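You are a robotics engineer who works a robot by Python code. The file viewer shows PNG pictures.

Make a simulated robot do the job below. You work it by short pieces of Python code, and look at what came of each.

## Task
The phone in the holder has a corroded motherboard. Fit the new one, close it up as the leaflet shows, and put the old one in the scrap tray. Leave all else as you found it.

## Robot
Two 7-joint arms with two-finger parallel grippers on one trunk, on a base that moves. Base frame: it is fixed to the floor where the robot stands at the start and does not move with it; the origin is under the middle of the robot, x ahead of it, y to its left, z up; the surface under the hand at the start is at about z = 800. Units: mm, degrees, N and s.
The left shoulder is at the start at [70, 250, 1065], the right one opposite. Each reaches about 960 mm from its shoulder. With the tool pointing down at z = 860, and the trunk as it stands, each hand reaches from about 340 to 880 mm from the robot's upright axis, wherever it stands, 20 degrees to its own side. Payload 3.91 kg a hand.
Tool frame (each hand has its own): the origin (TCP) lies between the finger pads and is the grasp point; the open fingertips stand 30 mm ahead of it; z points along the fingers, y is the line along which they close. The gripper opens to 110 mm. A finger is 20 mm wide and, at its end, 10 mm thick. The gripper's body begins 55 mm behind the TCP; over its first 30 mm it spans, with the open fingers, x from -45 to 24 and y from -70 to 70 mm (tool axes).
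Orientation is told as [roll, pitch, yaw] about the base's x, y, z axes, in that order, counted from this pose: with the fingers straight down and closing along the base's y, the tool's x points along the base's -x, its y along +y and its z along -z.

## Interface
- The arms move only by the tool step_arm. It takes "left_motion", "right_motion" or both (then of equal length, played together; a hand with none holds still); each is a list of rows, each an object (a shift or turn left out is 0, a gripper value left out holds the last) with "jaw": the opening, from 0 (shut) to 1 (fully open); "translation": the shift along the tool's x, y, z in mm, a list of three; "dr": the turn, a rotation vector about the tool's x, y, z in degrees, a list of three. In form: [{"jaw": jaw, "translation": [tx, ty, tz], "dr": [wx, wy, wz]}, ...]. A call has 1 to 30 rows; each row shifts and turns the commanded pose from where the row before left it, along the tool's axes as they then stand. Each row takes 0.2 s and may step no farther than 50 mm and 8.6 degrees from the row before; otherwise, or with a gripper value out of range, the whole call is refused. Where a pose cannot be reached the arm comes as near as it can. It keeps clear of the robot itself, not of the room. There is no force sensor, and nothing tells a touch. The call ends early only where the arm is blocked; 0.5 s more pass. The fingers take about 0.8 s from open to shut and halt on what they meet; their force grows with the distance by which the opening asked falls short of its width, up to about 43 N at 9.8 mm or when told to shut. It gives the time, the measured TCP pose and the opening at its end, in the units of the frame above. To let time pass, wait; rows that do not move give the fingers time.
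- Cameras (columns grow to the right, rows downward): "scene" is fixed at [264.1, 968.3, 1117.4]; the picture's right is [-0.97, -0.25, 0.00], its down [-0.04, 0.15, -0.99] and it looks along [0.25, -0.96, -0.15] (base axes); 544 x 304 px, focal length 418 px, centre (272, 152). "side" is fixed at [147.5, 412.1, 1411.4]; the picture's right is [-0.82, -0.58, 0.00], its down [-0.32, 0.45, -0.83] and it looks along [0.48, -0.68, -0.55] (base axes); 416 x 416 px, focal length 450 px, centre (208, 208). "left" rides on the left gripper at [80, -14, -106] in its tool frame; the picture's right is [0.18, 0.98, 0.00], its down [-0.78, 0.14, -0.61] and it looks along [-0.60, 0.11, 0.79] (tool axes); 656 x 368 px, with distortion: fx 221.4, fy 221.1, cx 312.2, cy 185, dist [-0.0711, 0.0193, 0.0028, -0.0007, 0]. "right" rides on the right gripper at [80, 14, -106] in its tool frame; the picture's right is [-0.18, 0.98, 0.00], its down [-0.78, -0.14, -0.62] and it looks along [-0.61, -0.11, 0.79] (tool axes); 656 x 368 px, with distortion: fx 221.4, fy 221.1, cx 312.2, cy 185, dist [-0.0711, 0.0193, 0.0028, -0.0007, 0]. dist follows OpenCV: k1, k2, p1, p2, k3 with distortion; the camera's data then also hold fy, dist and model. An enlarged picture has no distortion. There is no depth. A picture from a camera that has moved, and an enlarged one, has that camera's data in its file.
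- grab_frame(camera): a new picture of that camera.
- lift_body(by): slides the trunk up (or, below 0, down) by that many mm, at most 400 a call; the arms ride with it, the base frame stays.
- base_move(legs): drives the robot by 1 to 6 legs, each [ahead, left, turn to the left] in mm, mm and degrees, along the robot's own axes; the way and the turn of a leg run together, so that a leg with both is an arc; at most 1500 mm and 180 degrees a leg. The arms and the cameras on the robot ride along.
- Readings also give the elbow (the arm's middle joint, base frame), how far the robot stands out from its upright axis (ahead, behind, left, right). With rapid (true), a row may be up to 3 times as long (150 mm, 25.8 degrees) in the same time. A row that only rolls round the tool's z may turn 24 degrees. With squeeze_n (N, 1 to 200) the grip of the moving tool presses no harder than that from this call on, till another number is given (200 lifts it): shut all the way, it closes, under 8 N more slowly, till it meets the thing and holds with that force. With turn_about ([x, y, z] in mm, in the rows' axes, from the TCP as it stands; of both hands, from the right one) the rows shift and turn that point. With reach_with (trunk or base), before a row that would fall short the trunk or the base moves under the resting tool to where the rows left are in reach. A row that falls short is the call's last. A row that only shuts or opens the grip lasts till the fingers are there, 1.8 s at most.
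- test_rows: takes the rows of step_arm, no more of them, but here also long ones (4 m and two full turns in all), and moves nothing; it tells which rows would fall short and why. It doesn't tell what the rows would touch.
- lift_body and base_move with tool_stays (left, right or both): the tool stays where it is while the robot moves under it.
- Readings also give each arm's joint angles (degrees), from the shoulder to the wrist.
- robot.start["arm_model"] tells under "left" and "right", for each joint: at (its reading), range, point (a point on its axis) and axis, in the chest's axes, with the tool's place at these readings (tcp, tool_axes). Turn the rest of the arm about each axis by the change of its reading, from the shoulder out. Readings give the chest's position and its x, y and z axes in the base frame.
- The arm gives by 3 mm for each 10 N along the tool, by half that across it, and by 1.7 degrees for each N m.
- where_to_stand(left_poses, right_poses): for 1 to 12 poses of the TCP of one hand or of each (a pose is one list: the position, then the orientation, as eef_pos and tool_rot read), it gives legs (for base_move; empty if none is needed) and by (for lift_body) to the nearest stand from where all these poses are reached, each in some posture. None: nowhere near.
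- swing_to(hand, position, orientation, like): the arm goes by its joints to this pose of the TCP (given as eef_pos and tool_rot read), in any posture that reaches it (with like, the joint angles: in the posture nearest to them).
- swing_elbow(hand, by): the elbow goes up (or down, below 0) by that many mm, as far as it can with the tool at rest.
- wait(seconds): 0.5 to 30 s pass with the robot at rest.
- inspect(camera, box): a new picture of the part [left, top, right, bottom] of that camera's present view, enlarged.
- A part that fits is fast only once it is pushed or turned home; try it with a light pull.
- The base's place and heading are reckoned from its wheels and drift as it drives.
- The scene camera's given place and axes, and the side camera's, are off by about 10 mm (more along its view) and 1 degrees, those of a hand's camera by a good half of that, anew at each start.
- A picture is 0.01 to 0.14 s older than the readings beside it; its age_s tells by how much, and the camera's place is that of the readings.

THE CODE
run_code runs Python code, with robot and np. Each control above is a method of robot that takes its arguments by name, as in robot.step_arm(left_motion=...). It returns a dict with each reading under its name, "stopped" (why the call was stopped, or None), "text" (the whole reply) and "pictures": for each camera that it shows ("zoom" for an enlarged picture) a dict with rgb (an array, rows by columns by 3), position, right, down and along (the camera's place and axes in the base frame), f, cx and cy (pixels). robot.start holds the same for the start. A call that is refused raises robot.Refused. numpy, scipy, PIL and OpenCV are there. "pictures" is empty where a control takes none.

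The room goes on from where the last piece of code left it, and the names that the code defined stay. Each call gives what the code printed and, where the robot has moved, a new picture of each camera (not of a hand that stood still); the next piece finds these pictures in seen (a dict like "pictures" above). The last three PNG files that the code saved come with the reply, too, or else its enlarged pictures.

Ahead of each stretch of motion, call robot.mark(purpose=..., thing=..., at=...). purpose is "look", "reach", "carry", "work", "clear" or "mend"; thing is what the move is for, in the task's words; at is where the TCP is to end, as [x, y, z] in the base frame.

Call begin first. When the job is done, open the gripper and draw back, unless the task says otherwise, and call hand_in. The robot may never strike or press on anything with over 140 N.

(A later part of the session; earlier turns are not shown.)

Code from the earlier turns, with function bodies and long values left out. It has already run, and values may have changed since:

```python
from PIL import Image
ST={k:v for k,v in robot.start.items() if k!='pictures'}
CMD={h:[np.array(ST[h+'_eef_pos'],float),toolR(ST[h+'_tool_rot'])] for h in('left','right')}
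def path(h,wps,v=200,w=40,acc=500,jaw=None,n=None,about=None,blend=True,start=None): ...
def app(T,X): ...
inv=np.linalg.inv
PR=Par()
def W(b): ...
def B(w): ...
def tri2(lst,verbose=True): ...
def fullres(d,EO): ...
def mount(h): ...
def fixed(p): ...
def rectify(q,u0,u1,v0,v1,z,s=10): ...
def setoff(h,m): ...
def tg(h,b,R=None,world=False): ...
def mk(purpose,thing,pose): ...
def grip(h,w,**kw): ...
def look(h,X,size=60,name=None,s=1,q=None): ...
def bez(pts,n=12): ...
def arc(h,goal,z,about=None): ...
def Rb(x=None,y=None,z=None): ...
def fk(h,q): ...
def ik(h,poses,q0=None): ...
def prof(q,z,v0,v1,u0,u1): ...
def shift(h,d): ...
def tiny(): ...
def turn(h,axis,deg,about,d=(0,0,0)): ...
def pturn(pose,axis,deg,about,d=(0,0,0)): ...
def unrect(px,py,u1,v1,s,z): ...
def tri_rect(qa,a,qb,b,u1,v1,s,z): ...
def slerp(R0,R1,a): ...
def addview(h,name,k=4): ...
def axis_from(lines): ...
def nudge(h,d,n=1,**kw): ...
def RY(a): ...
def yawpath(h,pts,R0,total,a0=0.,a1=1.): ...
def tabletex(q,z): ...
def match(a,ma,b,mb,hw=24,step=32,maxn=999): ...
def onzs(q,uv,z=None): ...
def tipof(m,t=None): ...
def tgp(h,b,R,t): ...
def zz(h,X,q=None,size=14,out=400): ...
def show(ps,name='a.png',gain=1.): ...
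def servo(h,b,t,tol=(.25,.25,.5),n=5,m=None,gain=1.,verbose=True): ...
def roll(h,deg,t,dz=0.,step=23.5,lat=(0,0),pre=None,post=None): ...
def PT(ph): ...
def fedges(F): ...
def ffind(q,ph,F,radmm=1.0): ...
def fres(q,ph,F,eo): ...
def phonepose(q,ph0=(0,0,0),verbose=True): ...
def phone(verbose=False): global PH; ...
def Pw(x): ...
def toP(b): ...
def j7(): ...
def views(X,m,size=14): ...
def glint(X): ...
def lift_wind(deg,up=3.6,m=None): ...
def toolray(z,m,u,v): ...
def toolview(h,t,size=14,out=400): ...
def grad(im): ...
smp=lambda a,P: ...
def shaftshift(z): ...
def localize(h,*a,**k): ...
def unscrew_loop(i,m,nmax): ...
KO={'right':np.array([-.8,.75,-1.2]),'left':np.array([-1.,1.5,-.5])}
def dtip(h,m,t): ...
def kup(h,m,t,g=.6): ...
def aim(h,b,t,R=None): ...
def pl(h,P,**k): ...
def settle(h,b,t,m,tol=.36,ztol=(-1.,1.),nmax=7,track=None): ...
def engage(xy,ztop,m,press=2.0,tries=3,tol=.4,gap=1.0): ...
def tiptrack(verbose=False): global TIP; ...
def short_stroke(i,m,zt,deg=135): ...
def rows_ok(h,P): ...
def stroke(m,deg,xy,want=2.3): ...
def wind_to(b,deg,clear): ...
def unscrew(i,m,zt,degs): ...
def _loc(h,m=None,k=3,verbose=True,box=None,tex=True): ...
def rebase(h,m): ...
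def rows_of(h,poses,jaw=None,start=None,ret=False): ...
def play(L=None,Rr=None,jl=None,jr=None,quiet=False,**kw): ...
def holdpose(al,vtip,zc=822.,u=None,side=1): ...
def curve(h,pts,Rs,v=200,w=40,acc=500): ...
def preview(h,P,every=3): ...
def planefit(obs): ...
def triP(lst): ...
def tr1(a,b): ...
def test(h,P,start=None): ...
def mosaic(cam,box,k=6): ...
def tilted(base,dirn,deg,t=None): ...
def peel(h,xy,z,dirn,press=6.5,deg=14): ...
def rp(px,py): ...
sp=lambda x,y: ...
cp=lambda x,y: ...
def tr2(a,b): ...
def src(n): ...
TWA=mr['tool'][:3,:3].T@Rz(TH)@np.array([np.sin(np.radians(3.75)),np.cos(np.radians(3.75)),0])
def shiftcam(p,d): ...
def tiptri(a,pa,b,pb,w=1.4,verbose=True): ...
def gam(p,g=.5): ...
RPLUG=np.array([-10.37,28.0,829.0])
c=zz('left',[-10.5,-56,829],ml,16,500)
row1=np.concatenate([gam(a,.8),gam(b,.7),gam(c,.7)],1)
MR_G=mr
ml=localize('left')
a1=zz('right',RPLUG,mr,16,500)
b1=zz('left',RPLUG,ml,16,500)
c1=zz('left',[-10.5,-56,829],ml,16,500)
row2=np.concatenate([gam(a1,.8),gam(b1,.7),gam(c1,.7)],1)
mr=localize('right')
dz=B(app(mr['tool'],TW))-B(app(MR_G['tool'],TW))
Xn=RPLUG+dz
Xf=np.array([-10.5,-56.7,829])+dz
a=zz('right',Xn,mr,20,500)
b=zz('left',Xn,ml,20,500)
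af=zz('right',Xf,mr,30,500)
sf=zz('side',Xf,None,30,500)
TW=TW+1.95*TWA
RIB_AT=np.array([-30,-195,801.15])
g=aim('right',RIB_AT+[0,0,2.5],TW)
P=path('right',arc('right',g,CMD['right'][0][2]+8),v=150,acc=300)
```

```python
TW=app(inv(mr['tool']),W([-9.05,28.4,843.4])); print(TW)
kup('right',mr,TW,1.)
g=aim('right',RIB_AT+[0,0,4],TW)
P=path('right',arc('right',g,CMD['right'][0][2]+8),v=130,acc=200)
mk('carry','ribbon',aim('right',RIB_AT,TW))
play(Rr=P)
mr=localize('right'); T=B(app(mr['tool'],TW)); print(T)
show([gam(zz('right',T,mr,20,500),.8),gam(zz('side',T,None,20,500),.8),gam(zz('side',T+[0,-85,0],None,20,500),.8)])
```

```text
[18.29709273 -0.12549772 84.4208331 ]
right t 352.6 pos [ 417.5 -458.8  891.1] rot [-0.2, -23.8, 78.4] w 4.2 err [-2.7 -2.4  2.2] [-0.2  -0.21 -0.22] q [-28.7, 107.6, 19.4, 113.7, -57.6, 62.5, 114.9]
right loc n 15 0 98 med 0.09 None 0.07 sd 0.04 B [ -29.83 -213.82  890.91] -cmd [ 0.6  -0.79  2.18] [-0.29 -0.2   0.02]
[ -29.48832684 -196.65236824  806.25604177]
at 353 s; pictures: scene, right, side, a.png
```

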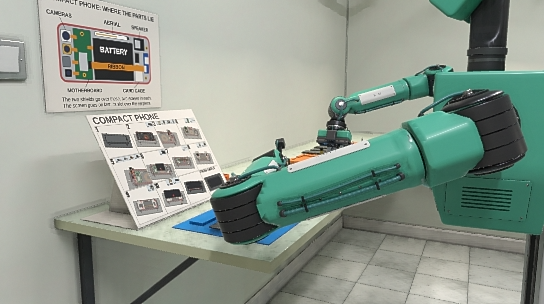

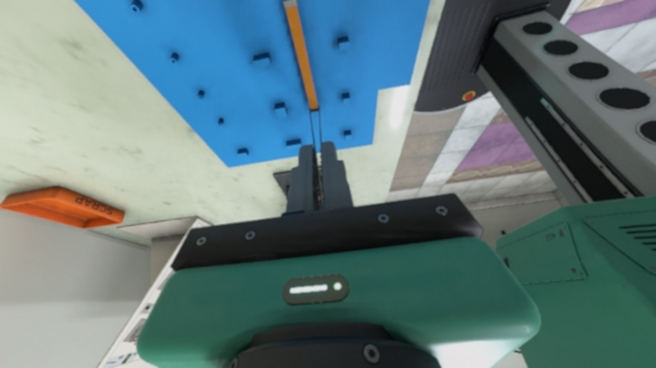

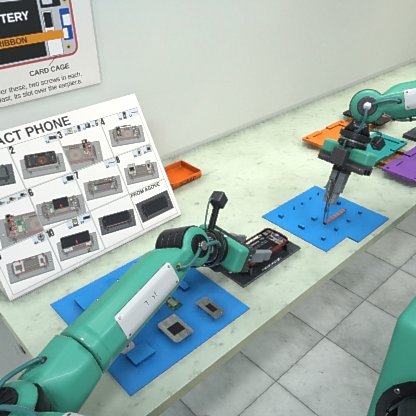

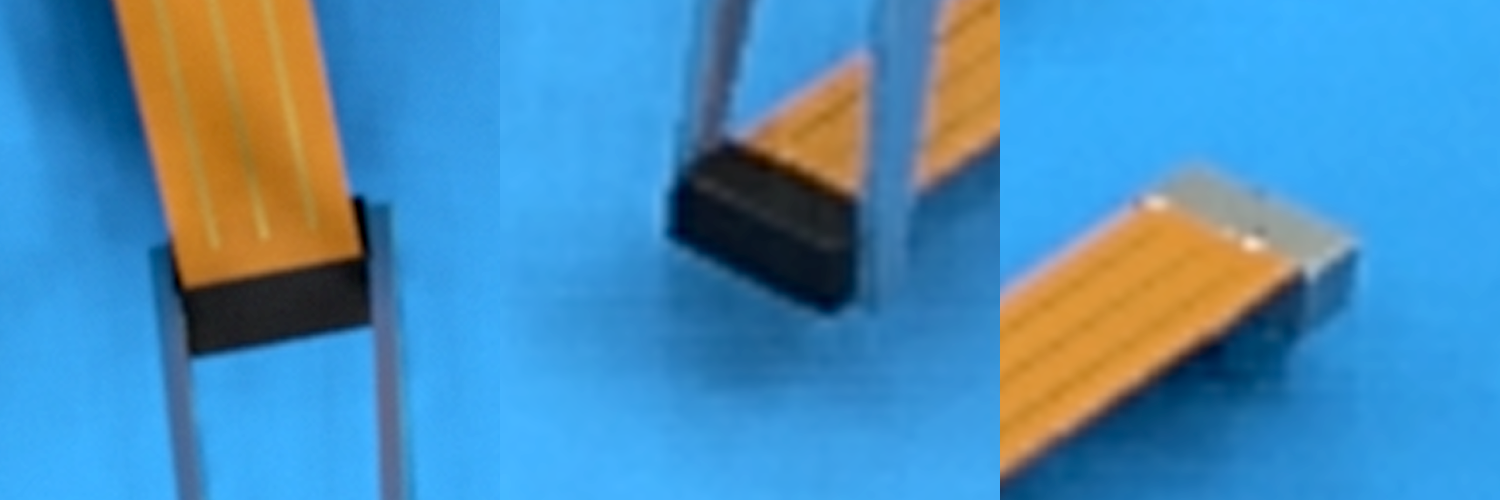

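```python
kup('right',mr,TW,1.)
pl('right',path('right',[shift('right',[0,0,-5.3])],v=12))
mr=localize('right'); T=B(app(mr['tool'],TW)); print(T)
r1=[gam(zz('right',T,mr,20,500),.8),gam(zz('side',T,None,20,500),.8),gam(zz('side',T+[0,-85,0],None,20,500),.8)]
show(r1)
```

```text
right loc n 15 0 97 med 0.1 None 0.07 sd 0.04 B [ -30.16 -213.21  886.21] -cmd [ 0.28 -0.12  2.76] [-0.21 -0.18  0.01]
[ -29.8361053  -195.91706921  801.58180756]
at 354 s; pictures: scene, right, side, a.png
```

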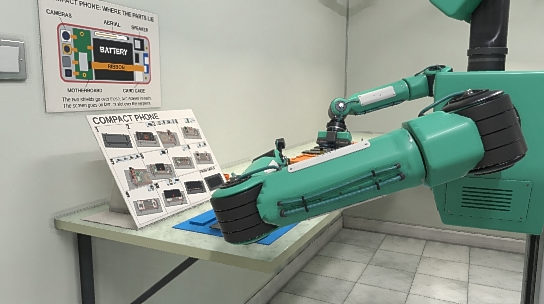

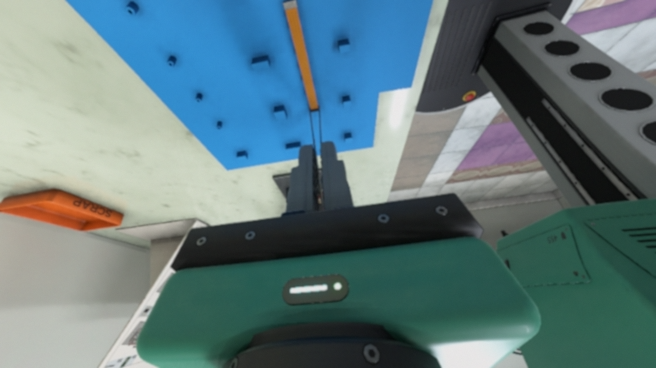

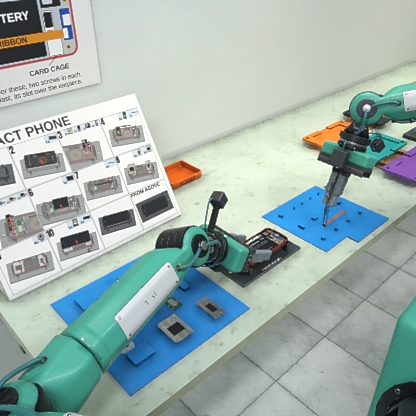

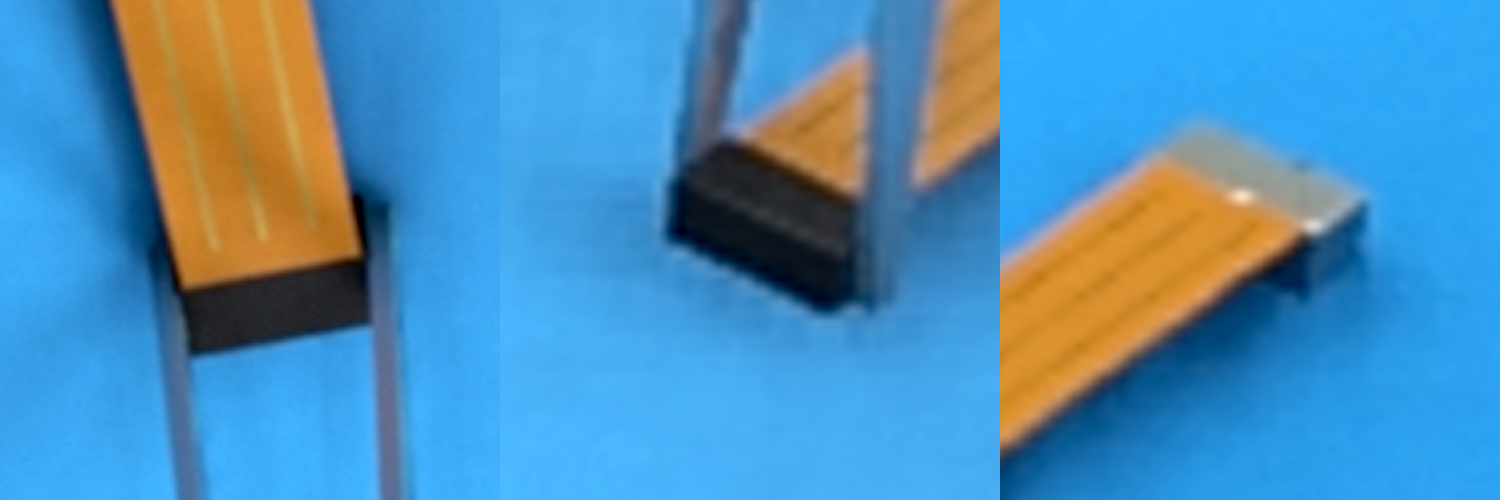

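```python
mk('clear','ribbon',shift('right',[0,0,10]))
t_=ST['time_s']; r=grip('right',6.1); print(ST['time_s']-t_)
a=zz('right',T,mr,20,600); s=zz('side',T,None,20,600)
show([gam(a,.8),gam(s,.8)])
```

```text
right t 354.5 pos [ 417.5 -457.1  885.4] rot [-0.1, -23.6, 78.4] w 5.7 err [-2.7 -0.6  1.8] [-0.38 -0.08 -0.18] q [-29.7, 108.1, 19.3, 113.6, -57.6, 61.6, 114.7]
1.0
at 355 s; pictures: scene, side, a.png
```

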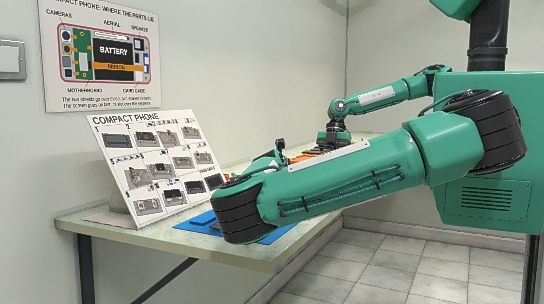

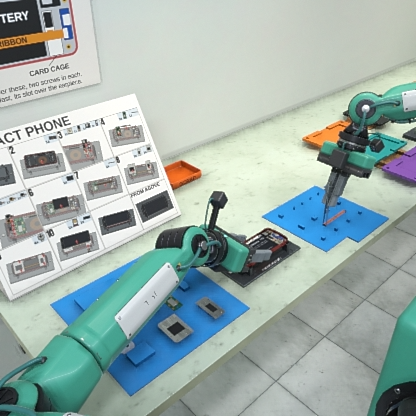

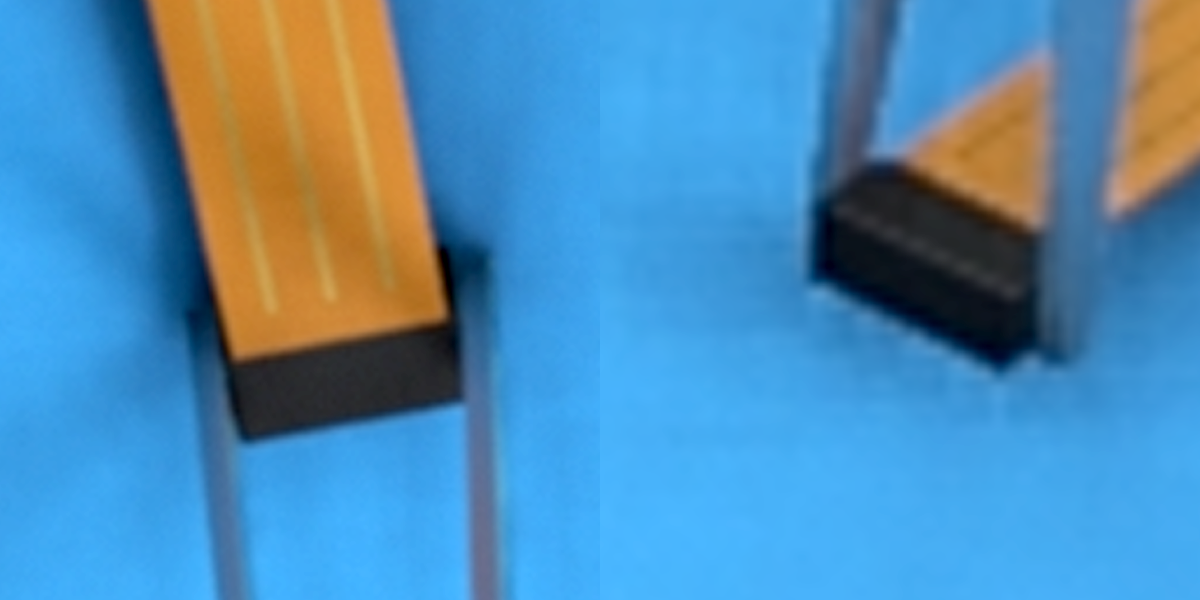

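```python
mr=localize('right'); T=B(app(mr['tool'],TW)); print(T)
a=zz('right',T+[0,0,1],mr,12,750); 
l=zz('left',T,ml,16,750)
show([gam(a,.8),gam(l,.8)])
```

```text
right loc n 15 0 93 med 0.09 None 0.06 sd 0.04 B [ -29.44 -212.79  885.04] -cmd [0.99 0.3  1.58] [-0.44  0.01  0.08]
[ -29.4286437  -195.84271346  800.33425427]
at 355 s; pictures: a.png
```

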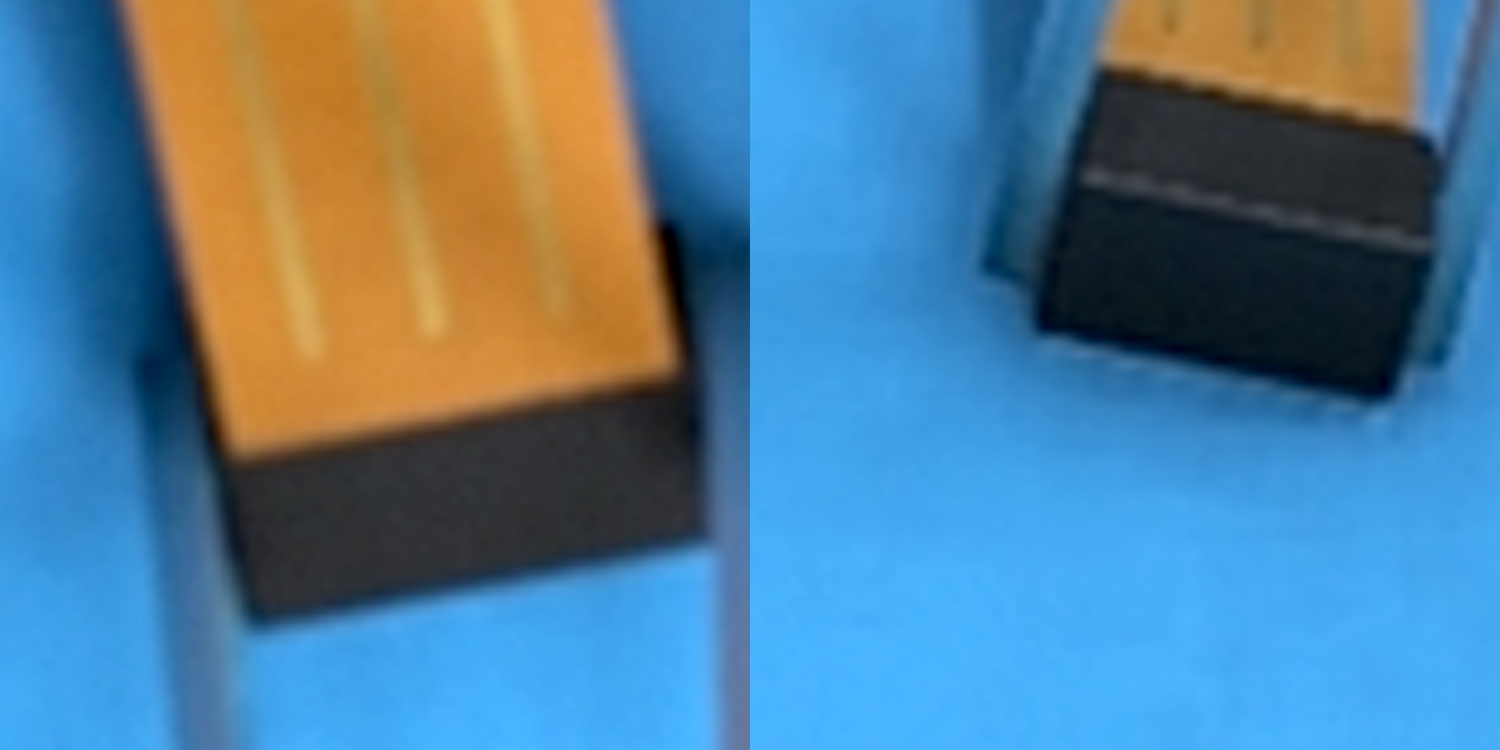

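```python
t_=ST['time_s']; r=grip('right',6.8); print(ST['time_s']-t_)
mr=localize('right'); T=B(app(mr['tool'],TW)); print(T)
Xr=np.array([-29.6,-195.9,802])
a=zz('right',Xr,mr,16,640); l=zz('left',Xr,ml,20,640)
show([gam(a,.8),gam(l,.8)])
```

```text
right t 354.9 pos [ 417.1 -457.2  885.3] rot [-0.1, -23.7, 78.4] w 7.3 err [-3.1 -0.7  1.7] [-0.28 -0.1  -0.18] q [-29.6, 108.0, 19.3, 113.6, -57.6, 61.7, 114.7]
0.39999999999997726
right loc n 15 0 92 med 0.09 None 0.07 sd 0.04 B [ -29.78 -213.    884.94] -cmd [0.66 0.08 1.49] [-0.41  0.06  0.08]
[ -29.8335903  -195.99750657  800.2533881 ]
at 355 s; pictures: scene, side, a.png
```

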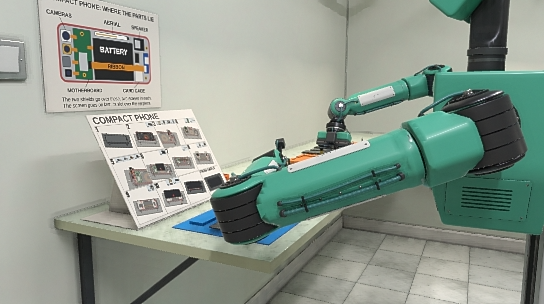

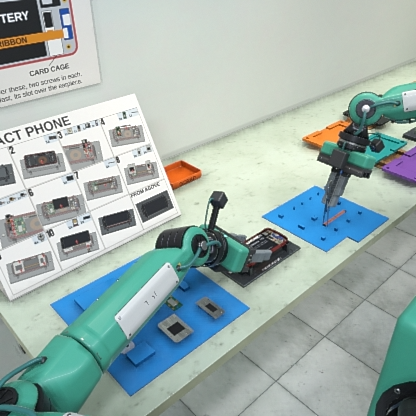

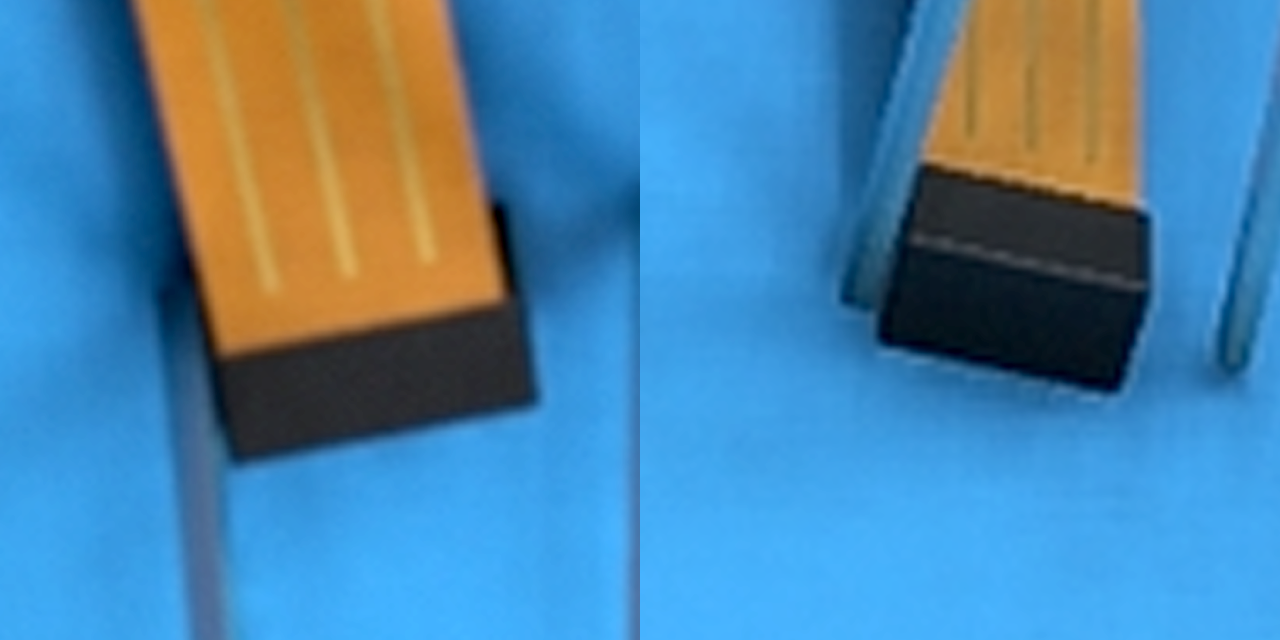

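```python
pl('right',path('right',[shift('right',[0,0,4.2])],v=10))
mr=localize('right'); T=B(app(mr['tool'],TW)); print(T, ST['right_width'])
a=zz('right',Xr+[0,0,1],mr,20,640); l=zz('left',Xr+[0,0,1],ml,20,640)
show([gam(a,.8),gam(l,.8)])
```

```text
right loc n 15 0 96 med 0.11 None 0.07 sd 0.04 B [ -29.56 -212.98  888.74] -cmd [0.86 0.09 1.12] [-0.4   0.01  0.07]
[ -29.55610164 -195.97426161  804.05058342] 7.3
at 356 s; pictures: scene, right, side, a.png
```

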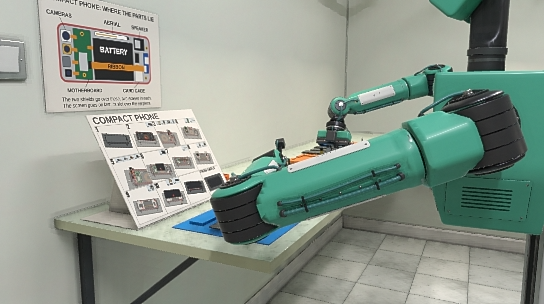

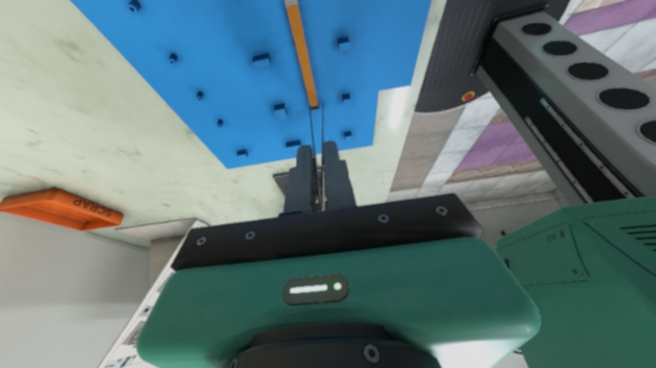

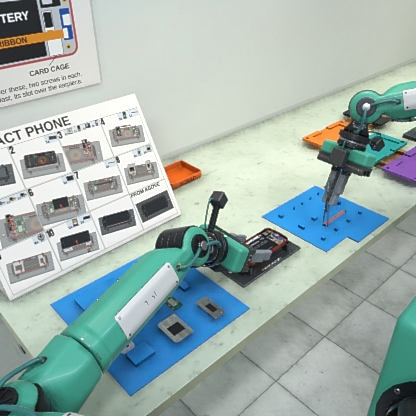

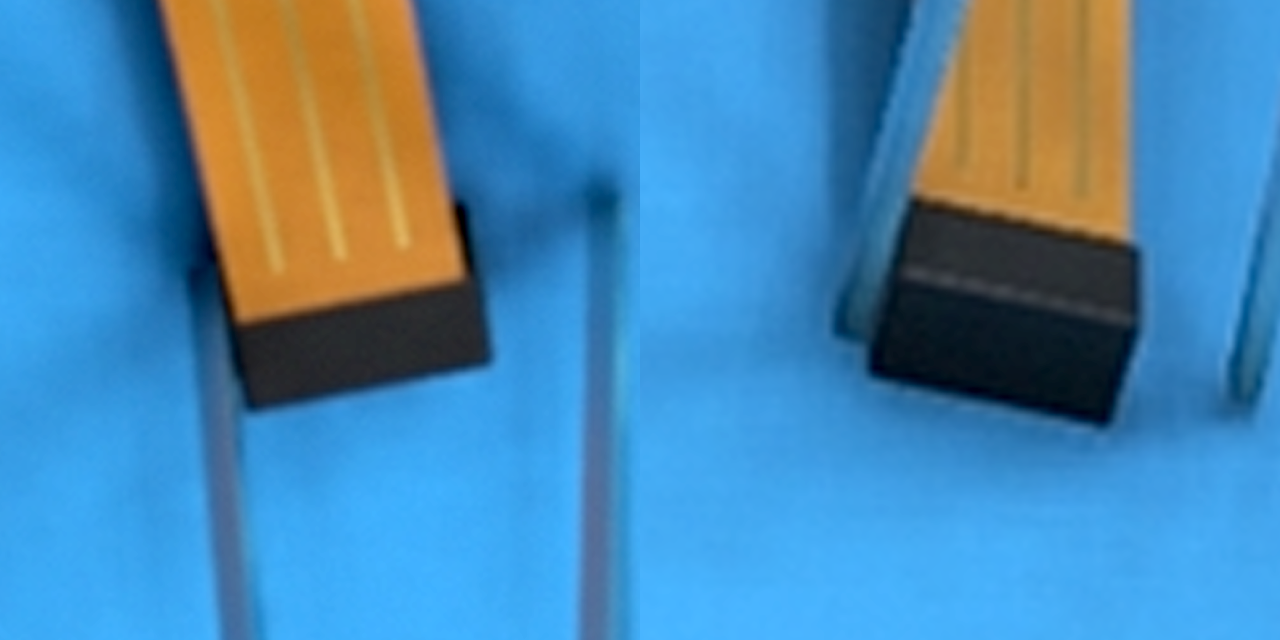

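```python
mk('mend','tweezers',shift('right',[0,0,4.5]))
pl('right',path('right',[shift('right',[0,0,4.5])],v=12))
t_=ST['time_s']; r=grip('right',5.7); print(ST['time_s']-t_)
mr=localize('right'); T=B(app(mr['tool'],TW)); print(T, ST['right_width'])
a=zz('right',Xr+[0,0,1],mr,20,640); l=zz('left',Xr+[0,0,1],ml,20,640)
show([gam(a,.8),gam(l,.8)])
show([zz('side',Xr+[0,0,60],None,140,800)],'b.png')
```

```text
right t 357.9 pos [ 417.7 -457.3  894.6] rot [0.0, -23.6, 78.3] w 4.6 err [-2.5 -0.8  2.4] [-0.36  0.01 -0.24] q [-28.6, 108.2, 19.3, 113.5, -57.1, 62.7, 114.9]
1.3999999999999773
right loc n 15 0 102 med 0.09 None 0.05 sd 0.04 B [ -29.45 -213.1   893.38] -cmd [ 0.97 -0.    1.28] [-0.41  0.12  0.08]
[ -29.61006086 -196.10987468  808.68174467] 4.6
at 358 s; pictures: scene, right, side, a.png, b.png
```

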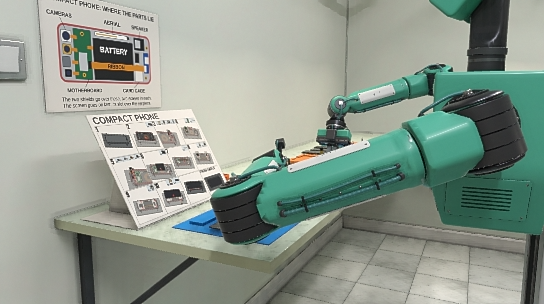

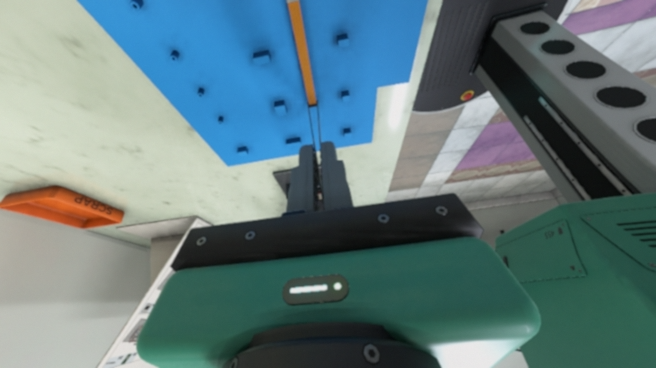

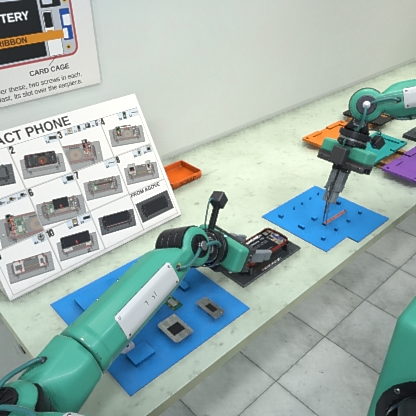

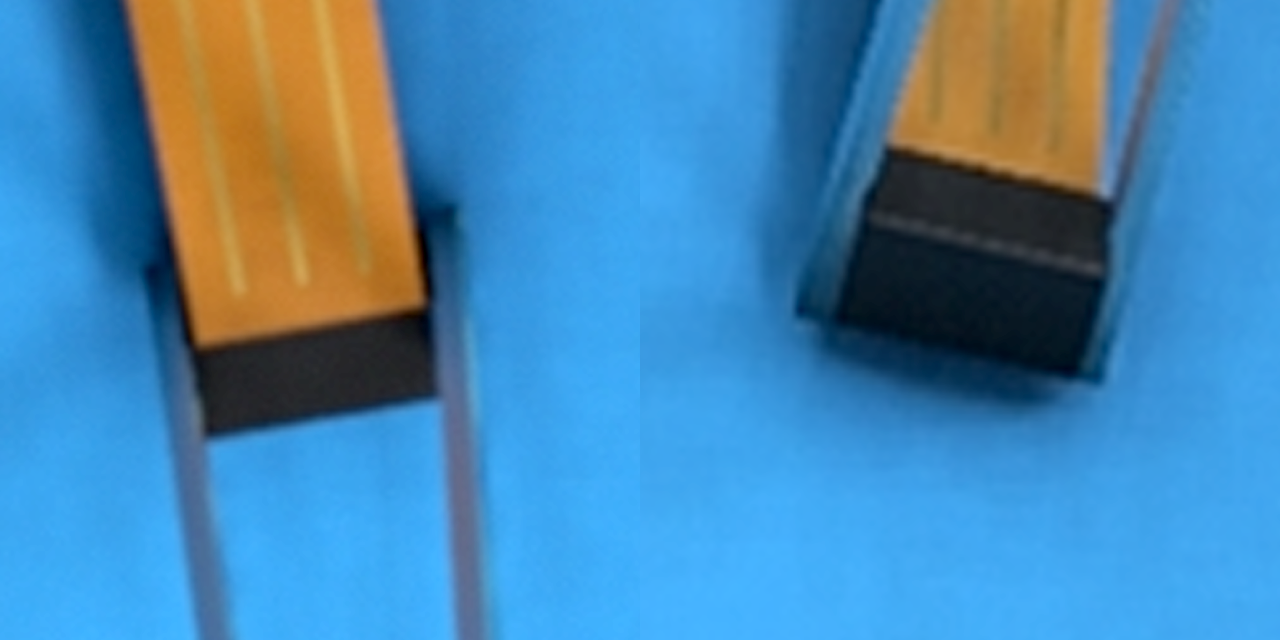

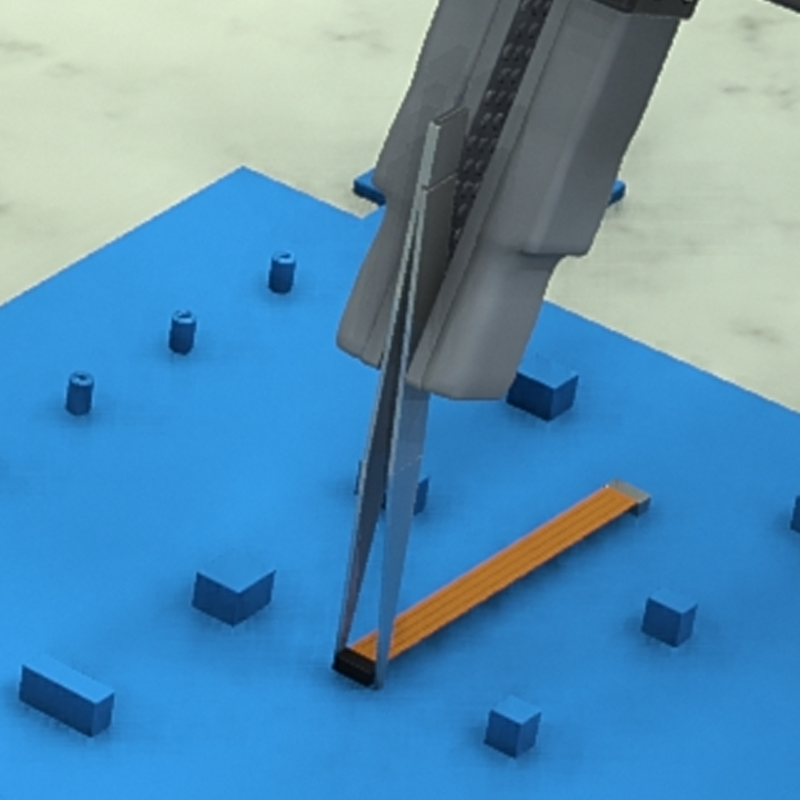

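```python
tri2([(a,208,437),(l,230,217)]); tri2([(a,437,397),(l,463,269)])
ta=tiptri(a,(160,268),l,(175,316)); tb=tiptri(a,(440,208),l,(450,380))
H=Xr+[0,-3,117]
hs=zz('side',H,None,30,500); hl=zz('left',H,ml,30,500); hc=zz('scene',H,None,30,500)
show([gam(hs,.8),gam(hl,.8),gam(hc,.8)])
```

```text
B [ -25.73 -194.84  806.02] miss [0.1, 0.1]
B [ -33.06 -194.74  806.06] miss [0.19, 0.19]
B [ -25.11 -197.27  801.8 ] miss [0.14, 0.14]
B [ -34.04 -197.35  801.64] miss [0.19, 0.19]
code122:5: RuntimeWarning: invalid value encountered in divide
  return (np.clip((im-lo)/(hi-lo),0,1)**g*255).astype(np.uint8)
code122:5: RuntimeWarning: invalid value encountered in cast
  return (np.clip((im-lo)/(hi-lo),0,1)**g*255).astype(np.uint8)
at 358 s; pictures: a.png
```

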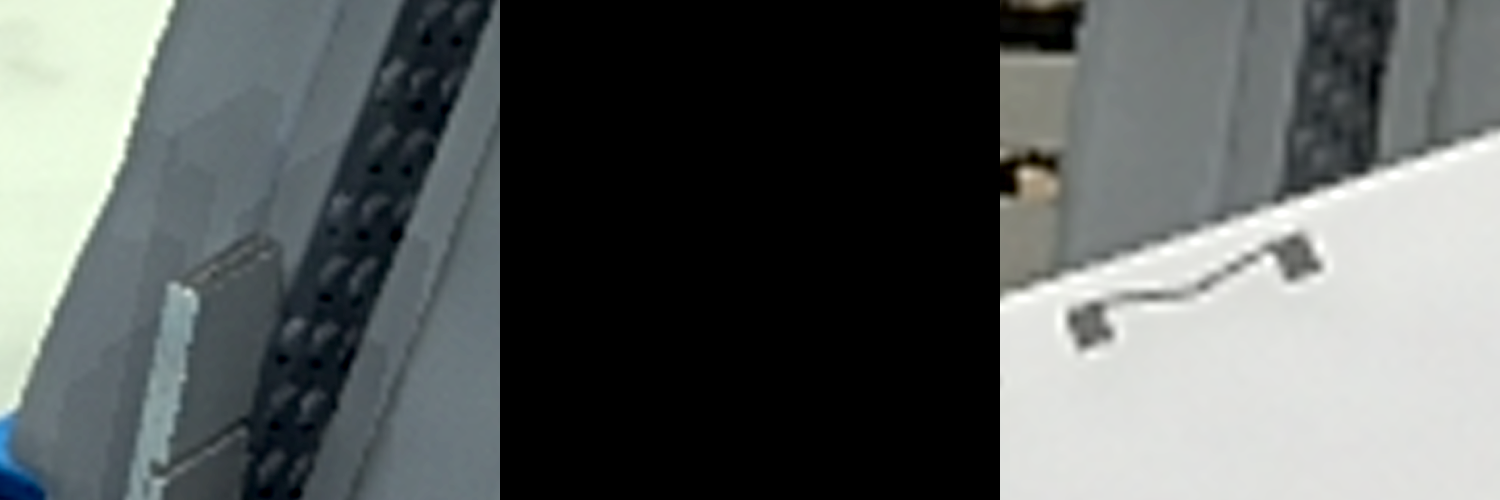

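```python
t_=ST['time_s']; r=grip('right',0,squeeze_n=15); print(ST['time_s']-t_)
t_=ST['time_s']
p0,R0=CMD['right']
r=pl('right',[(p0+[0,0,-.1],R0),(p0+[0,0,-.2],R0)],jr=5.8); print(ST['time_s']-t_,ST['right_width'],r['text'][:200])
a=zz('right',Xr+[0,0,1],mr,20,640); l=zz('left',Xr+[0,0,1],ml,20,640)
mr=localize('right'); T=B(app(mr['tool'],TW)); print(T)
a2=zz('right',Xr+[0,0,1],mr,20,640); l2=zz('left',Xr+[0,0,1],ml,20,640)
Image.fromarray(np.concatenate([np.concatenate([gam(a,.8),gam(l,.8)],1),np.concatenate([gam(a2,.8),gam(l2,.8)],1)],0)).save('a.png')
```

```text
right t 358.9 pos [ 417.6 -457.3  894.6] rot [-0.1, -23.5, 78.3] w 4.1 err [-2.6 -0.8  2.4] [-0.48 -0.06 -0.28] q [-28.4, 108.3, 19.2, 113.6, -57.3, 62.6, 115.1]
1.0
1.400000000000034 6.3 time_s: 360.3
left_eef_pos: [498.1, -224.7, 844.5]
left_tool_rot: [-0.4, 62.2, 77.6]
left_width: 58.7
left_joint angles: [69.3, 20.6, -83.1, 98.7, -81.8, 34.2, -31.8]
left_elbow: [477.0, 304.0, 928.3]
right loc n 15 0 97 med 0.08 None 0.06 sd 0.04 B [ -29.75 -213.4   893.27] -cmd [ 0.67 -0.3   1.39] [-0.7   0.02  0.08]
[ -29.75846593 -196.8350496   808.48922579]
at 360 s; pictures: scene, side, a.png
```

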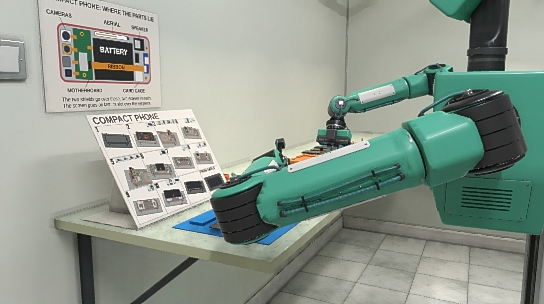

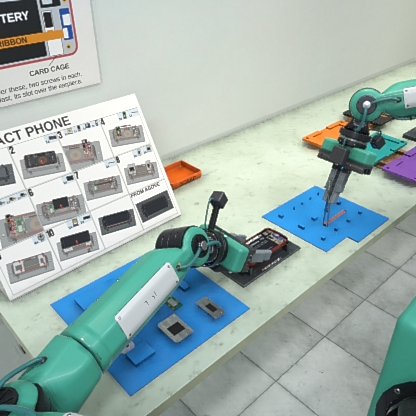

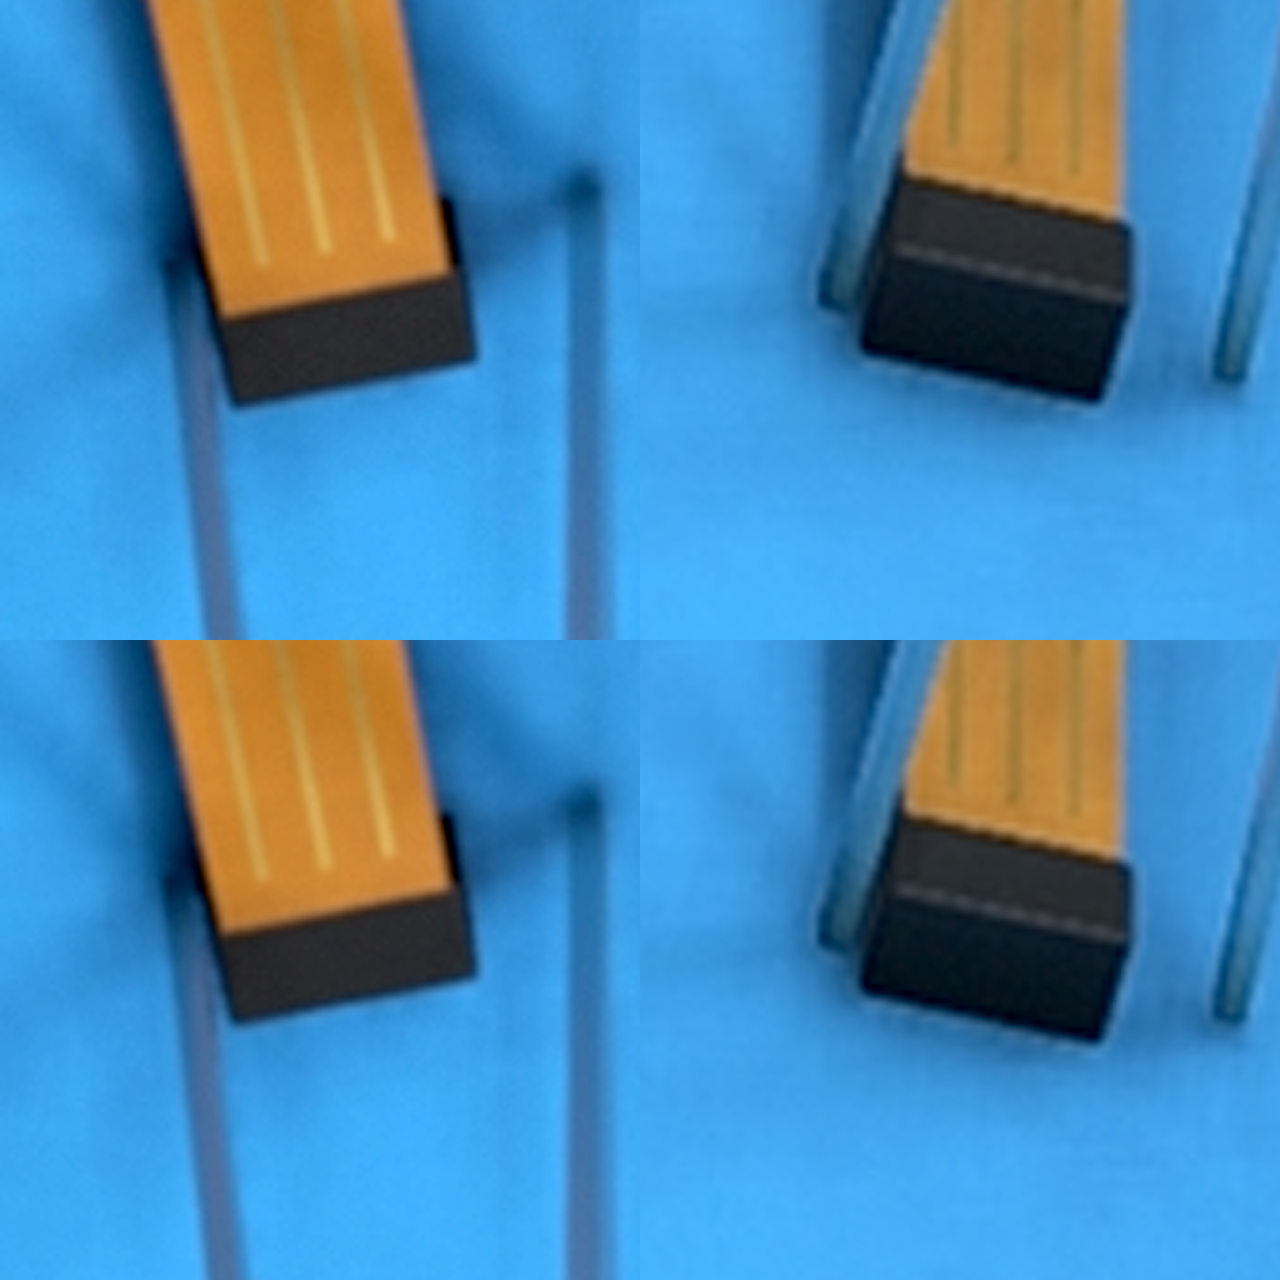

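```python
def twlook(X=None,size=20,name='a.png',side=False):
    global mr,a,l,T
    mr=localize('right',verbose=False); T=B(app(mr['tool'],TW)); X=Xr+[0,0,1] if X is None else np.array(X,float)
    print('T',T.round(2),'w',ST['right_width'],'t',ST['time_s'])
    a=zz('right',X,mr,size,640); l=zz('side',X,None,size,640) if side else zz('left',X,ml,size,640)
    show([gam(a,.8),gam(l,.8)],name)
pl('right',path('right',[shift('right',[0,0,5])],v=14))
t_=ST['time_s']; r=grip('right',5.3); print(ST['time_s']-t_)
twlook()
```

```text
right t 361.7 pos [ 417.6 -457.2  898.1] rot [0.1, -23.6, 78.2] w 6.0 err [-2.6 -0.7  1.1] [-0.34  0.1  -0.3 ] q [-27.7, 108.3, 19.2, 113.6, -56.9, 63.2, 115.2]
0.30000000000001137
T [ -29.92 -196.03  813.75] w 6.0 t 361.7
at 362 s; pictures: scene, right, side, a.png
```

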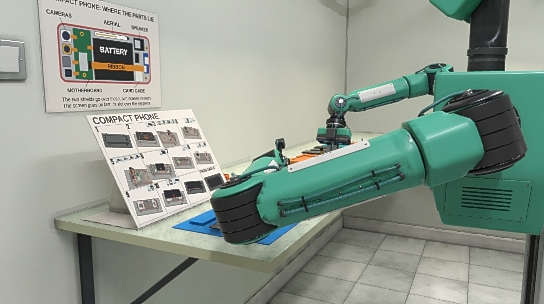

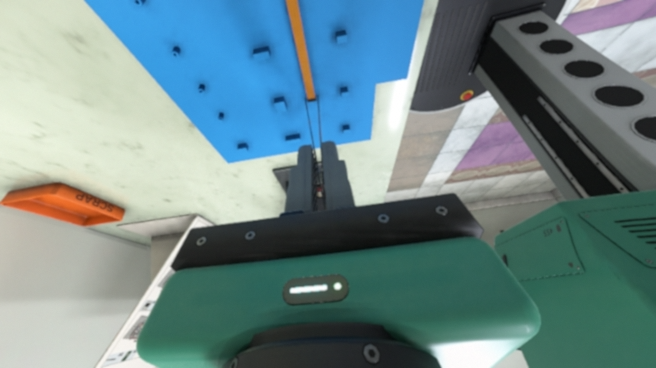

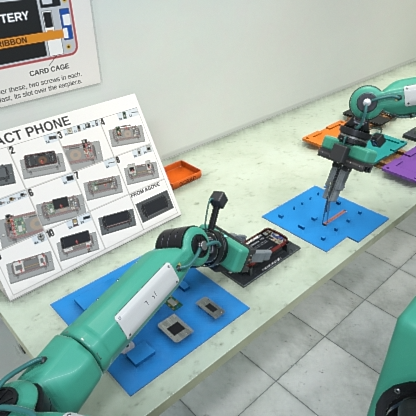

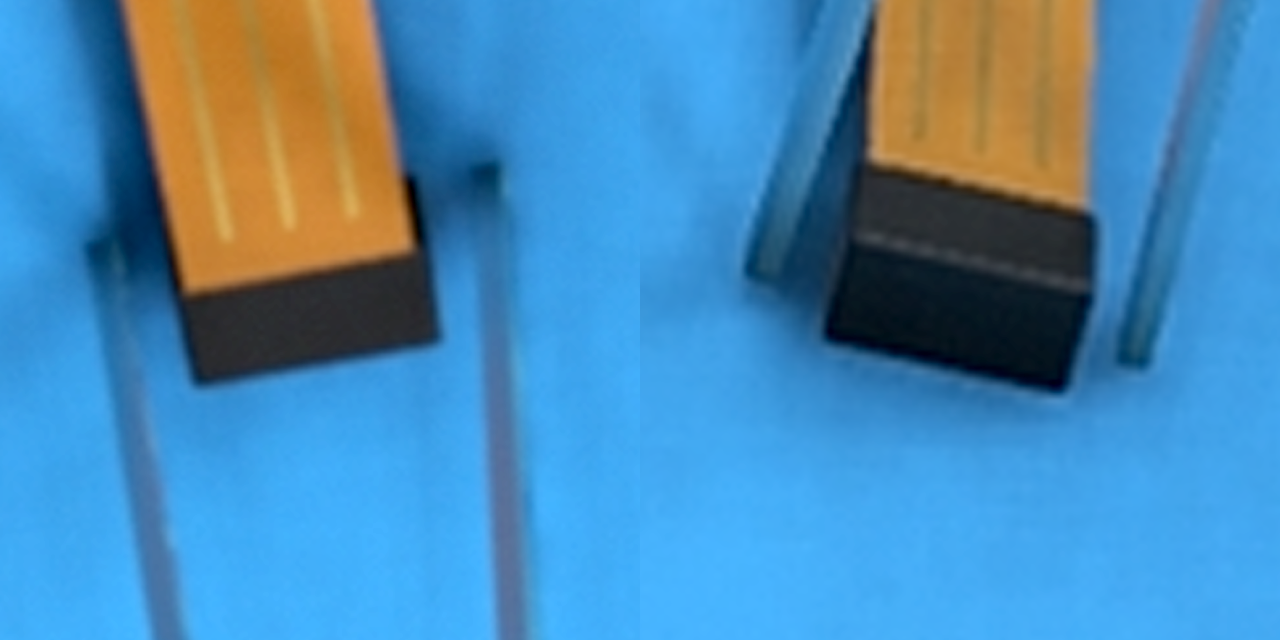

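```python
ta=tiptri(a,(103,243),l,(123,277)); tb=tiptri(a,(486,165),l,(495,364)); print(np.linalg.norm(ta-tb)-1)
tri2([(a,196,385),(l,213,232)]); tri2([(a,440,342),(l,452,287)])
r=robot.grab_frame(camera='right'); print(r.get('right_width'),r.get('time_s'),r['text'][:300])
```

```text
B [ -23.48 -198.59  801.82] miss [0.05, 0.05]
B [ -35.58 -198.59  801.66] miss [0.1, 0.1]
11.100023401914108
B [ -25.56 -195.9   804.86] miss [0.04, 0.04]
B [ -33.25 -195.78  804.87] miss [0.02, 0.02]
None None taken
at 362 s; pictures: none, as the robot has not moved
```

```python
pl('right',path('right',[shift('right',[0,0,5])],v=14))
twlook(name='b.png')
```

```text
T [ -29.5  -195.93  818.12] w 6.0 t 362.4
at 362 s; pictures: scene, right, side, b.png
```

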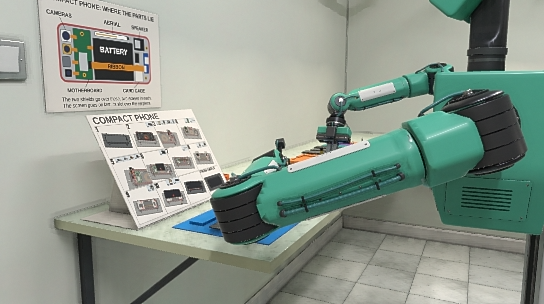

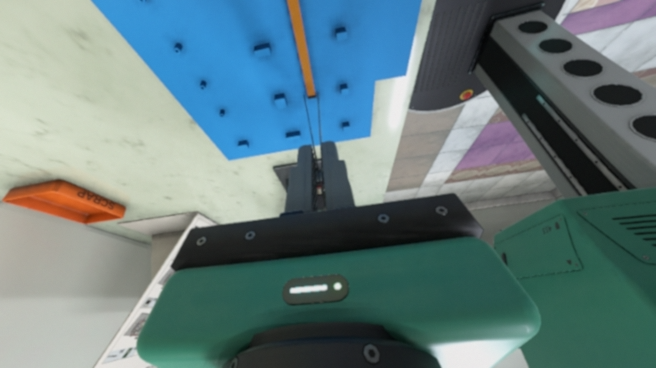

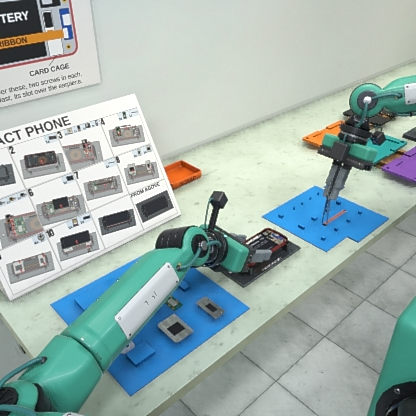

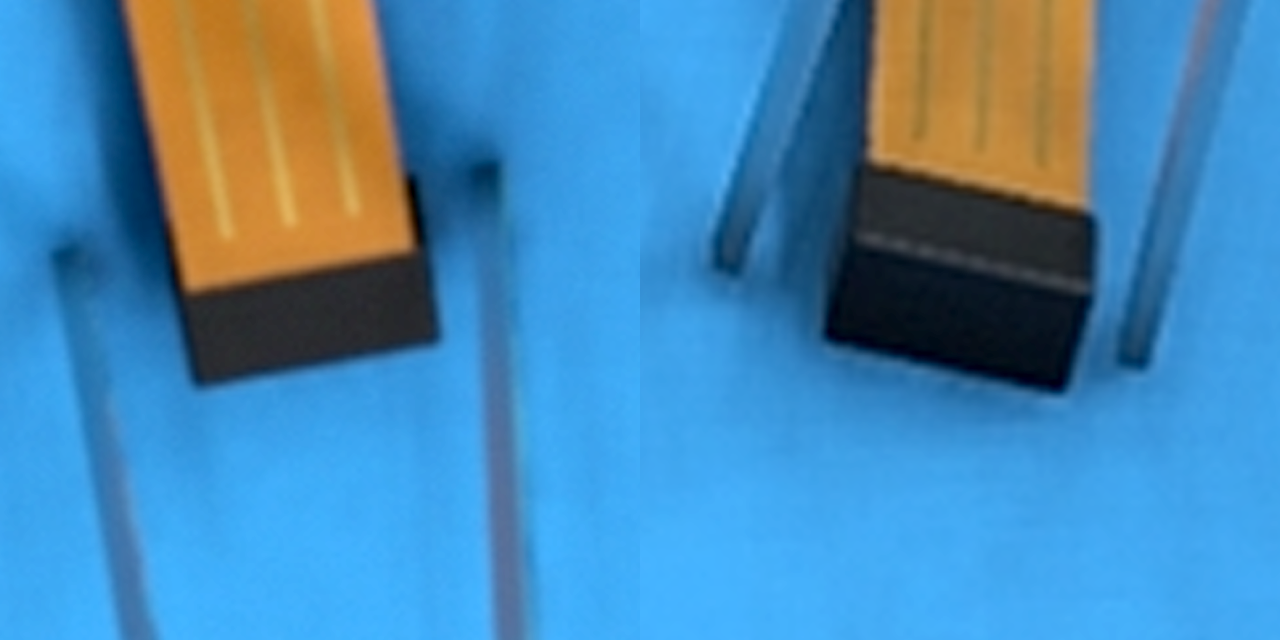

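```python
t_=ST['time_s']; r=grip('right',4.4); print(ST['time_s']-t_)
twlook()
show([zz('side',Xr+[0,0,60],None,140,700)],'b.png')
```

```text
right t 363.5 pos [ 417.5 -456.8  903.1] rot [0.2, -23.5, 78.2] w 4.4 err [-2.7 -0.2  1.1] [-0.42  0.21 -0.26] q [-27.7, 107.7, 20.3, 113.6, -57.0, 64.4, 115.7]
1.1000000000000227
T [ -30.39 -196.04  817.71] w 4.4 t 363.5
at 364 s; pictures: scene, side, a.png, b.png
```

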